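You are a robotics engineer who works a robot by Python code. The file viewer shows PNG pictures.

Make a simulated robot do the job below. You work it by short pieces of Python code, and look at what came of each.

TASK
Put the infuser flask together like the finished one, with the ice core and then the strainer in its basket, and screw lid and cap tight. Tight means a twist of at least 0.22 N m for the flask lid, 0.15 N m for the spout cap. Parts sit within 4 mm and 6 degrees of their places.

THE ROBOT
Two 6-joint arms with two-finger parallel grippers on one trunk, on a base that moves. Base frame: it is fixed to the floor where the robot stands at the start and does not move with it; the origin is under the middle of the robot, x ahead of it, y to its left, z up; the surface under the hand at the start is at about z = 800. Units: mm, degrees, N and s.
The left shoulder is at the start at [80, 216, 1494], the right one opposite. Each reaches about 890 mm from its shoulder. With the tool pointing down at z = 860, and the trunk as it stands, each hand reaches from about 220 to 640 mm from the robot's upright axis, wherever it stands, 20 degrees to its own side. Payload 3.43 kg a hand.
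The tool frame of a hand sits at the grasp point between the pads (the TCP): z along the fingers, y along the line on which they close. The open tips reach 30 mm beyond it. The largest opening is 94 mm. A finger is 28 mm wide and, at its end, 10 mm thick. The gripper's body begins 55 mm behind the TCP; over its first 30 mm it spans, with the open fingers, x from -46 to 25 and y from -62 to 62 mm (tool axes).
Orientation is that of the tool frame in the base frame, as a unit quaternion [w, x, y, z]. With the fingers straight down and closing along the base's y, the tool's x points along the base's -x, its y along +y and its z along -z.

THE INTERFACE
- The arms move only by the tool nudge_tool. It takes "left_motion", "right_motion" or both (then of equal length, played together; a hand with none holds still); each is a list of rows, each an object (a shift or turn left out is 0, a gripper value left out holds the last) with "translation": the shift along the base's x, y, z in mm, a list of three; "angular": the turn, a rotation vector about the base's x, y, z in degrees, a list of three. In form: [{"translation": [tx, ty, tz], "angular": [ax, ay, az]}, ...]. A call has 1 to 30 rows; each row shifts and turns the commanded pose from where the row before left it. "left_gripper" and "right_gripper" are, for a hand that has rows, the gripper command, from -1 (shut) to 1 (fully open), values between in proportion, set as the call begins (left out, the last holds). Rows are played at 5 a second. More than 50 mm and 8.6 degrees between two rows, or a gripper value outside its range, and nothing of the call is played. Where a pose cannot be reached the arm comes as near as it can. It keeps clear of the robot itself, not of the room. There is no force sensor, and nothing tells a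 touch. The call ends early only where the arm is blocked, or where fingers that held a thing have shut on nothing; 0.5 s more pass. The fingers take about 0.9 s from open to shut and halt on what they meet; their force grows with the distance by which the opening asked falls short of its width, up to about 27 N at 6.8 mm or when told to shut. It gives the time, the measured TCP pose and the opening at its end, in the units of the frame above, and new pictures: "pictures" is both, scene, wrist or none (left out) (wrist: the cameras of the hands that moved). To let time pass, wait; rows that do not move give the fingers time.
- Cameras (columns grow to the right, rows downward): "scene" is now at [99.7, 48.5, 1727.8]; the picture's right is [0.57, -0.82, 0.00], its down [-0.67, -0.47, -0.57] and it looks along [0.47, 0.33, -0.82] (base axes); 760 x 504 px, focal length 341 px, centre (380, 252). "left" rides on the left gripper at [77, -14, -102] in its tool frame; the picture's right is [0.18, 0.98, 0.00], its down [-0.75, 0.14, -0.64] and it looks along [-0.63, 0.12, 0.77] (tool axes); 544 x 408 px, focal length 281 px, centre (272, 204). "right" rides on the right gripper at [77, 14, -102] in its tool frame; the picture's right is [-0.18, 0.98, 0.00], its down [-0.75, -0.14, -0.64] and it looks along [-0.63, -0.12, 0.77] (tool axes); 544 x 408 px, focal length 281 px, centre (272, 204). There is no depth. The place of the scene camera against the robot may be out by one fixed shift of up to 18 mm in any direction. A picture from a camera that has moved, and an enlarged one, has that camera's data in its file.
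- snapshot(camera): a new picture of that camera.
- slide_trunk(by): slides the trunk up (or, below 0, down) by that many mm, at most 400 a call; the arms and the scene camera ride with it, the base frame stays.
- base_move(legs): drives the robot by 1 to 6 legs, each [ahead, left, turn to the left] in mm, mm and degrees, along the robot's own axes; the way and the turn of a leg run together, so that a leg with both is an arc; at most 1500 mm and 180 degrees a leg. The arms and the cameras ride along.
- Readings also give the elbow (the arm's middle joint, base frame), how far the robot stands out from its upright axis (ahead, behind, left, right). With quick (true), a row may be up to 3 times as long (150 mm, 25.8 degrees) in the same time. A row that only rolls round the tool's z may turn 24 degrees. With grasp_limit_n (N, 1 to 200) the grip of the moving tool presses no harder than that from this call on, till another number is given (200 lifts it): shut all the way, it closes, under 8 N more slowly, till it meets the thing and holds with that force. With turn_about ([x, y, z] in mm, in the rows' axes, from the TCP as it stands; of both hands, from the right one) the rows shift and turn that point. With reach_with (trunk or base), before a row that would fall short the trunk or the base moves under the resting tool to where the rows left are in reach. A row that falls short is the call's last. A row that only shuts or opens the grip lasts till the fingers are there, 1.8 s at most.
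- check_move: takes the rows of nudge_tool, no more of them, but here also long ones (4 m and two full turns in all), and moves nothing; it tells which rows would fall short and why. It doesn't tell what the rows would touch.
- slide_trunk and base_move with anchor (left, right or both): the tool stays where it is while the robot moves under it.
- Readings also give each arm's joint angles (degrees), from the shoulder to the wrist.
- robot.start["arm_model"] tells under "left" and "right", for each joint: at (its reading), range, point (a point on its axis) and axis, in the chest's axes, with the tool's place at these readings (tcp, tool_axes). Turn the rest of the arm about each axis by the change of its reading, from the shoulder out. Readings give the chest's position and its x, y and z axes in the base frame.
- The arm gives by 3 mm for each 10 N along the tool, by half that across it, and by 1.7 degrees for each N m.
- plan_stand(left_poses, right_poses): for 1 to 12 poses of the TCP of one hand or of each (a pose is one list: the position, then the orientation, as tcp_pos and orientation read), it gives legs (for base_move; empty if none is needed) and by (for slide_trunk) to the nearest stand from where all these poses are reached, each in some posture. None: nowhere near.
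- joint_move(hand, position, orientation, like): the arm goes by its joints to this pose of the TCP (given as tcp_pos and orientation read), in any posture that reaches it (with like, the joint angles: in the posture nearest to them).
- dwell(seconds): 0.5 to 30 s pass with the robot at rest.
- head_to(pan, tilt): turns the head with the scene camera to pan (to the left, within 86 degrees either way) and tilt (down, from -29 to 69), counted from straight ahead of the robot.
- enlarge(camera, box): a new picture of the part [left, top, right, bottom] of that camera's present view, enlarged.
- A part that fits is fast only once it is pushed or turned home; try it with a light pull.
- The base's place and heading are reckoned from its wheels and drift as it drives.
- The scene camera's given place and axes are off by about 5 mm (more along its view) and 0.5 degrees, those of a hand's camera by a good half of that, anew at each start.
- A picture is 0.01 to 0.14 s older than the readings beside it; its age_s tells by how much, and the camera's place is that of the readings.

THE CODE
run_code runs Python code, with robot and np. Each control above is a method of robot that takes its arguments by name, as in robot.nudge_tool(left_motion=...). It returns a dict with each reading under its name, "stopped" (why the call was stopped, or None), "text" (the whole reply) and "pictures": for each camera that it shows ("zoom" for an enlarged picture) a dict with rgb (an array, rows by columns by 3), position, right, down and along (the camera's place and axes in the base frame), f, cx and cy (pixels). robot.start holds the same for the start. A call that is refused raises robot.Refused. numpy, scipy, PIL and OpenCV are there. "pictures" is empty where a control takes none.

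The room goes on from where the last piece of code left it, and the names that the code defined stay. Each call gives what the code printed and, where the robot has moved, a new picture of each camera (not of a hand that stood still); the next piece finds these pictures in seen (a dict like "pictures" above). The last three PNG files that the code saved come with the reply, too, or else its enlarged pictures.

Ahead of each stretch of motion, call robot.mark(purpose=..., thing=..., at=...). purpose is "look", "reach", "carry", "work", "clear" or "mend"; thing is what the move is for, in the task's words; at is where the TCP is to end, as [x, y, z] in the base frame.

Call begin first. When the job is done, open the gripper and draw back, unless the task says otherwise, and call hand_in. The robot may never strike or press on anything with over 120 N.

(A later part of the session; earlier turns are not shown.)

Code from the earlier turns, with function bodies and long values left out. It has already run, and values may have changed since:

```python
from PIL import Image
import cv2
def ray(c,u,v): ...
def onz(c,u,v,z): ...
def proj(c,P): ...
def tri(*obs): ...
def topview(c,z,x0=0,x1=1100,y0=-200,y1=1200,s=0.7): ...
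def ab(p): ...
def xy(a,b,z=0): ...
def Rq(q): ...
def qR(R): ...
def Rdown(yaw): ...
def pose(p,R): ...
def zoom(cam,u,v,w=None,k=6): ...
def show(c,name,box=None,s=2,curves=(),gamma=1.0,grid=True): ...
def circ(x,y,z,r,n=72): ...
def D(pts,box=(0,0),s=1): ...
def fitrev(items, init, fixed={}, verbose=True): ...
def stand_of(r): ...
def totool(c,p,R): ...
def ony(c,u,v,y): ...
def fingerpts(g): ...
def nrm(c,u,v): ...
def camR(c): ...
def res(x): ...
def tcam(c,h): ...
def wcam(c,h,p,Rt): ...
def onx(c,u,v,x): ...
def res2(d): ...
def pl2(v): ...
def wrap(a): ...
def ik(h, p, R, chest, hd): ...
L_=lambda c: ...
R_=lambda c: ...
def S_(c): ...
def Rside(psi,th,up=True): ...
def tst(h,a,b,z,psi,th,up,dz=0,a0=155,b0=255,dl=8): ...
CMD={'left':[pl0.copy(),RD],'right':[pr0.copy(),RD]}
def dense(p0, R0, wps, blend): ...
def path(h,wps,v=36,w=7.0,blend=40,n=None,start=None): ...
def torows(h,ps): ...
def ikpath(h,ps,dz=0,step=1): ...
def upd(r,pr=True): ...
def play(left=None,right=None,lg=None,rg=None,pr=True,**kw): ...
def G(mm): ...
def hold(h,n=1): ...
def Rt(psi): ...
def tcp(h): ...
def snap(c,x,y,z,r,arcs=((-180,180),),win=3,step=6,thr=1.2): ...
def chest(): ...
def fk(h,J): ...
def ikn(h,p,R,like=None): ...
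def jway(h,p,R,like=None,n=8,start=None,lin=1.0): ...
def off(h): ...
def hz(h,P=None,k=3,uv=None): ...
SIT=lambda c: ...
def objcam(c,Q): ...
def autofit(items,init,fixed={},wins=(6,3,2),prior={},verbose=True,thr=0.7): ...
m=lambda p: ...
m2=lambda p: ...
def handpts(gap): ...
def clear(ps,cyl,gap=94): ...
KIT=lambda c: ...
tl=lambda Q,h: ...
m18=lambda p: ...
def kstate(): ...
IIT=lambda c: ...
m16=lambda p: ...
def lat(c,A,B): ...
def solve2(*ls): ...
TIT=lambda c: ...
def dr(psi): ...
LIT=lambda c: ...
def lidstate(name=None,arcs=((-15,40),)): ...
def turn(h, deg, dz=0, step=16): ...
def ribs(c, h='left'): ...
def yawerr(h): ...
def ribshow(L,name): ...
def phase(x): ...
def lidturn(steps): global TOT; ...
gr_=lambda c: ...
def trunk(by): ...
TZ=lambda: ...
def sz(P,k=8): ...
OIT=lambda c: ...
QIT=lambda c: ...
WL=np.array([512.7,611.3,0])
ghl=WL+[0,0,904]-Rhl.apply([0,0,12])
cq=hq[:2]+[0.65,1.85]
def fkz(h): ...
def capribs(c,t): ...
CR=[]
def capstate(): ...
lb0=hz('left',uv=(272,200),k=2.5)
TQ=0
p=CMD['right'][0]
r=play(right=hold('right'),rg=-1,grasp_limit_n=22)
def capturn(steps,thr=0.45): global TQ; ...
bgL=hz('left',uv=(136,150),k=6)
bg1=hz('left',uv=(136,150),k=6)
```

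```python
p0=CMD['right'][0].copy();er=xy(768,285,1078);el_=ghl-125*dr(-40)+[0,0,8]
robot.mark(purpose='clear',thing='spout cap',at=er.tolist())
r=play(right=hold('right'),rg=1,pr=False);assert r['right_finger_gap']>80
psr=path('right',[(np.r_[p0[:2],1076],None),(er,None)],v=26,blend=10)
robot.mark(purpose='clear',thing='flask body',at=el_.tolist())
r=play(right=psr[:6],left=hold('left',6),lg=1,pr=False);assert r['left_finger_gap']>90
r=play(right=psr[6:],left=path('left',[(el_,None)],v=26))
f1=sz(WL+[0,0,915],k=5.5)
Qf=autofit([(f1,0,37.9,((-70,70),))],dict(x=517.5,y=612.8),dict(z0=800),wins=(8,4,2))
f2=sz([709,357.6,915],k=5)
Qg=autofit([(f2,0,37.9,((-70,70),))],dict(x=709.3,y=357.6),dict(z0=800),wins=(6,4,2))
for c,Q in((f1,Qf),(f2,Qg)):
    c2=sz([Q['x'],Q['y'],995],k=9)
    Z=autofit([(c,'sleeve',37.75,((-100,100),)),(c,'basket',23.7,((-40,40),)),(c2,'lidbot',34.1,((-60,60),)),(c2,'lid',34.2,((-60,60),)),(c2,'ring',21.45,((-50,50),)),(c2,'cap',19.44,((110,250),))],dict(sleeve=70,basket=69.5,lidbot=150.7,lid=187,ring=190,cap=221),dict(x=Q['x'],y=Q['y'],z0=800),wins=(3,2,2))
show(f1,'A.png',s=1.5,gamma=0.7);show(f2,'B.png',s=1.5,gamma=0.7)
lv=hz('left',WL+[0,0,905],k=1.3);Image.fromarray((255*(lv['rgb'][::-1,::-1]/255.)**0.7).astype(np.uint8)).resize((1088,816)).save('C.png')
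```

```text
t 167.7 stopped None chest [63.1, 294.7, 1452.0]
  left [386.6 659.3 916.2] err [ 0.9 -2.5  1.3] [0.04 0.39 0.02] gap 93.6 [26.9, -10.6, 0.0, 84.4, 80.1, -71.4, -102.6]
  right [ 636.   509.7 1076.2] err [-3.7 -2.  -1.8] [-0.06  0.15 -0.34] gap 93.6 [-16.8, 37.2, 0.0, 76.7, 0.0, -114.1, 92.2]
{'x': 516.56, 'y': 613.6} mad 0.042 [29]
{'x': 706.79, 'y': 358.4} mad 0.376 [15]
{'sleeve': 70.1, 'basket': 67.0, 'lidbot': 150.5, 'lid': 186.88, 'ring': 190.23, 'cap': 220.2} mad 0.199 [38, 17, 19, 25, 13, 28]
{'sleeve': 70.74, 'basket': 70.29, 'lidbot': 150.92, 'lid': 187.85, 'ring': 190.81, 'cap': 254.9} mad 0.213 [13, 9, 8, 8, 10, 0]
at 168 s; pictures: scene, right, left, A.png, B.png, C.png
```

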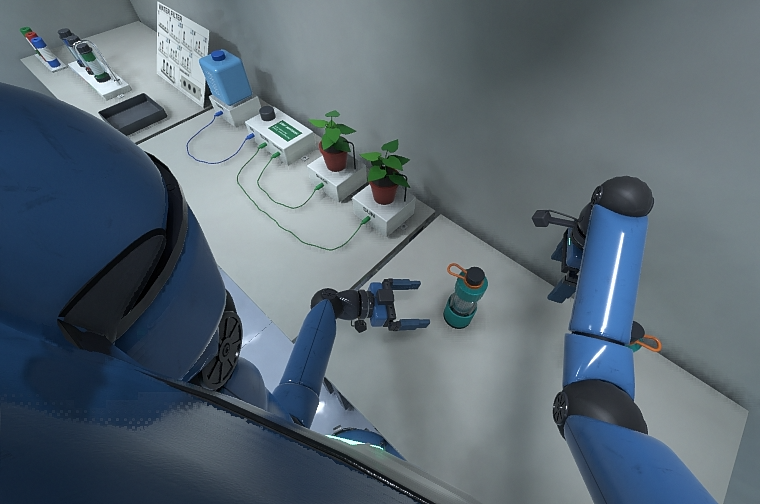

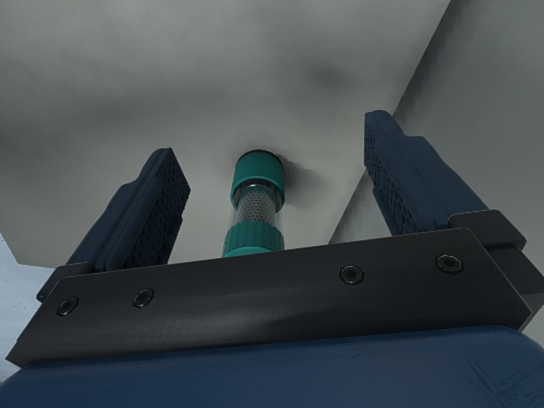

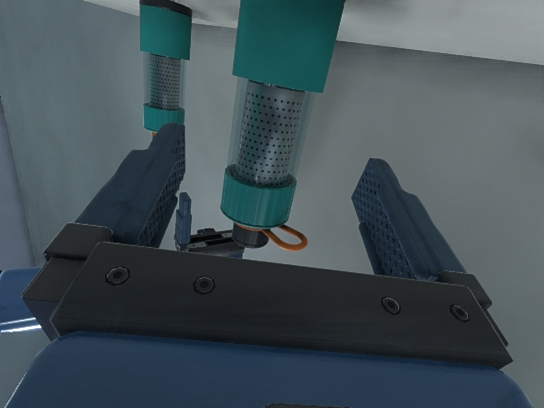

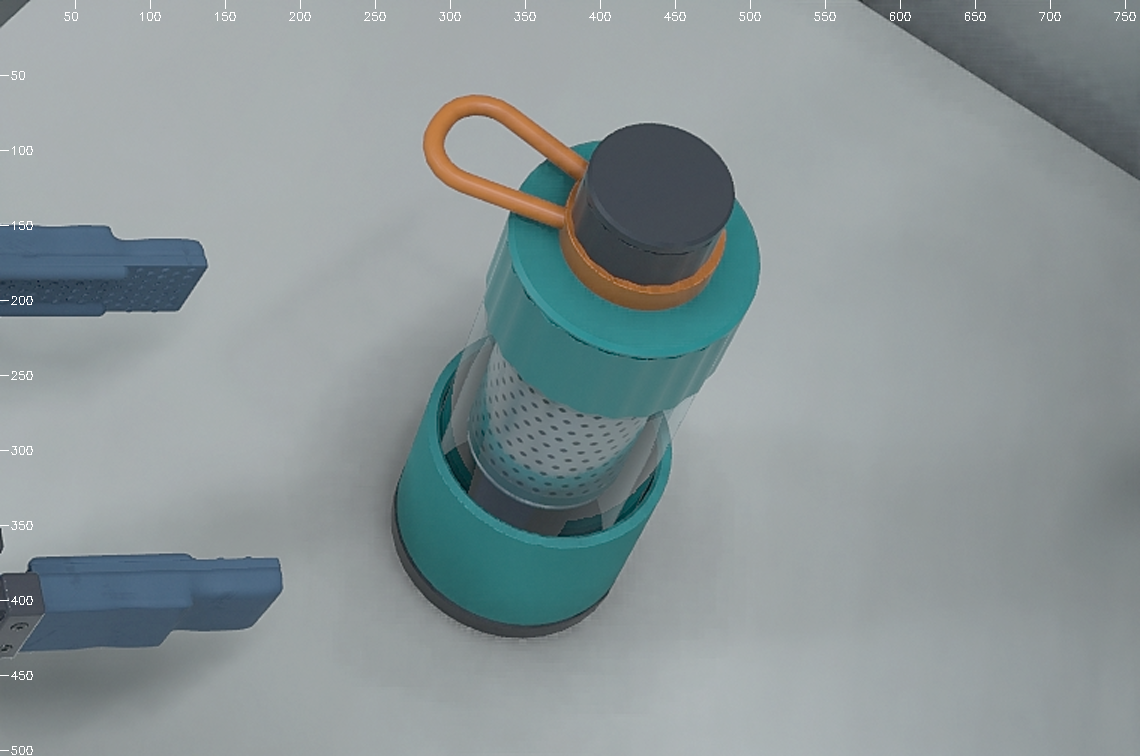

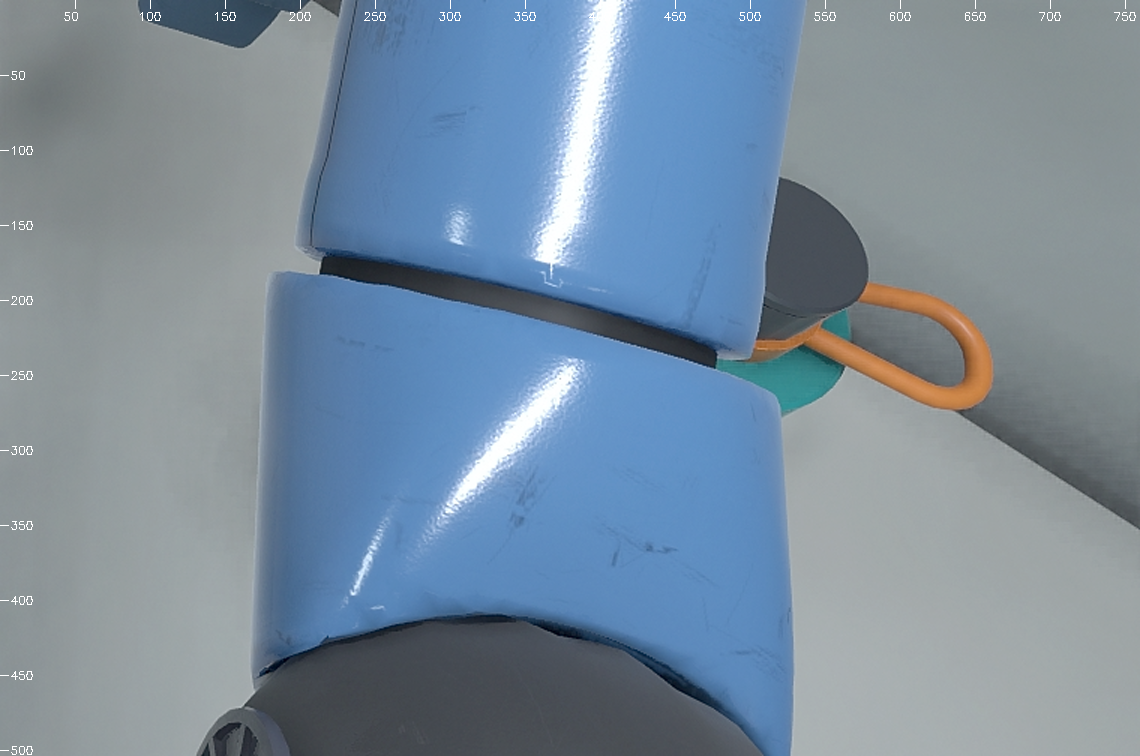

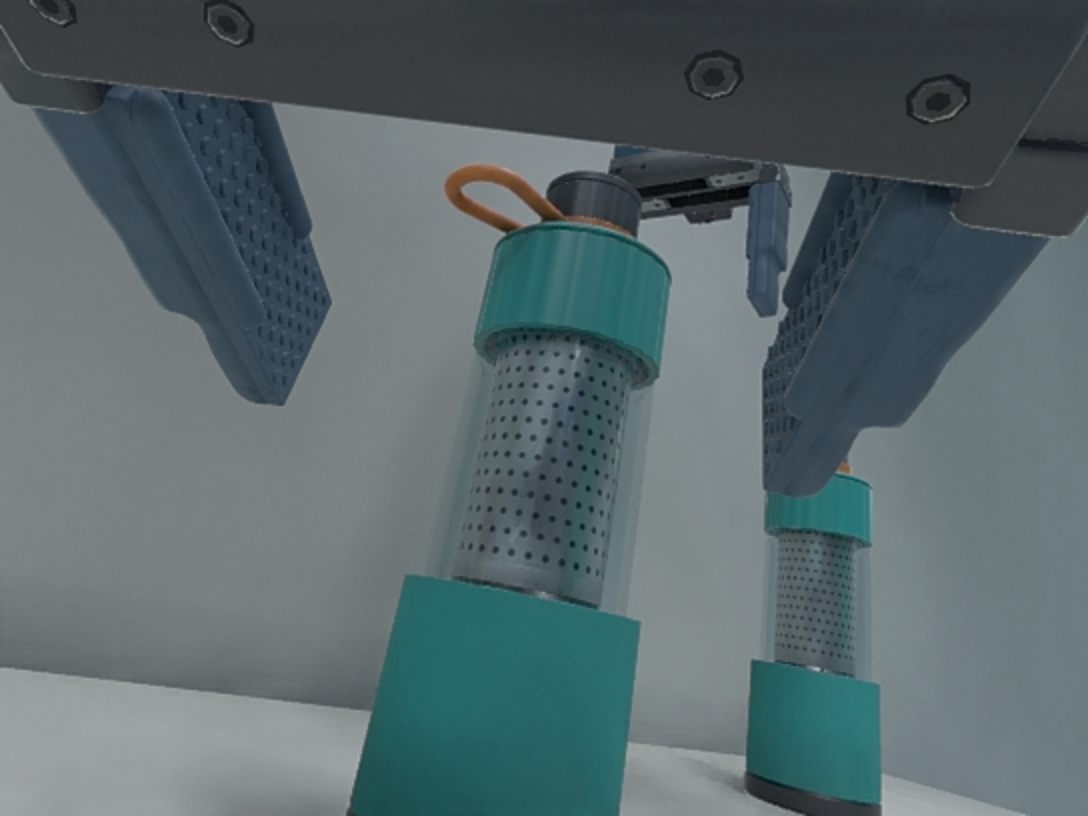

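Request:
hand_in()

```text
Handed in.
```

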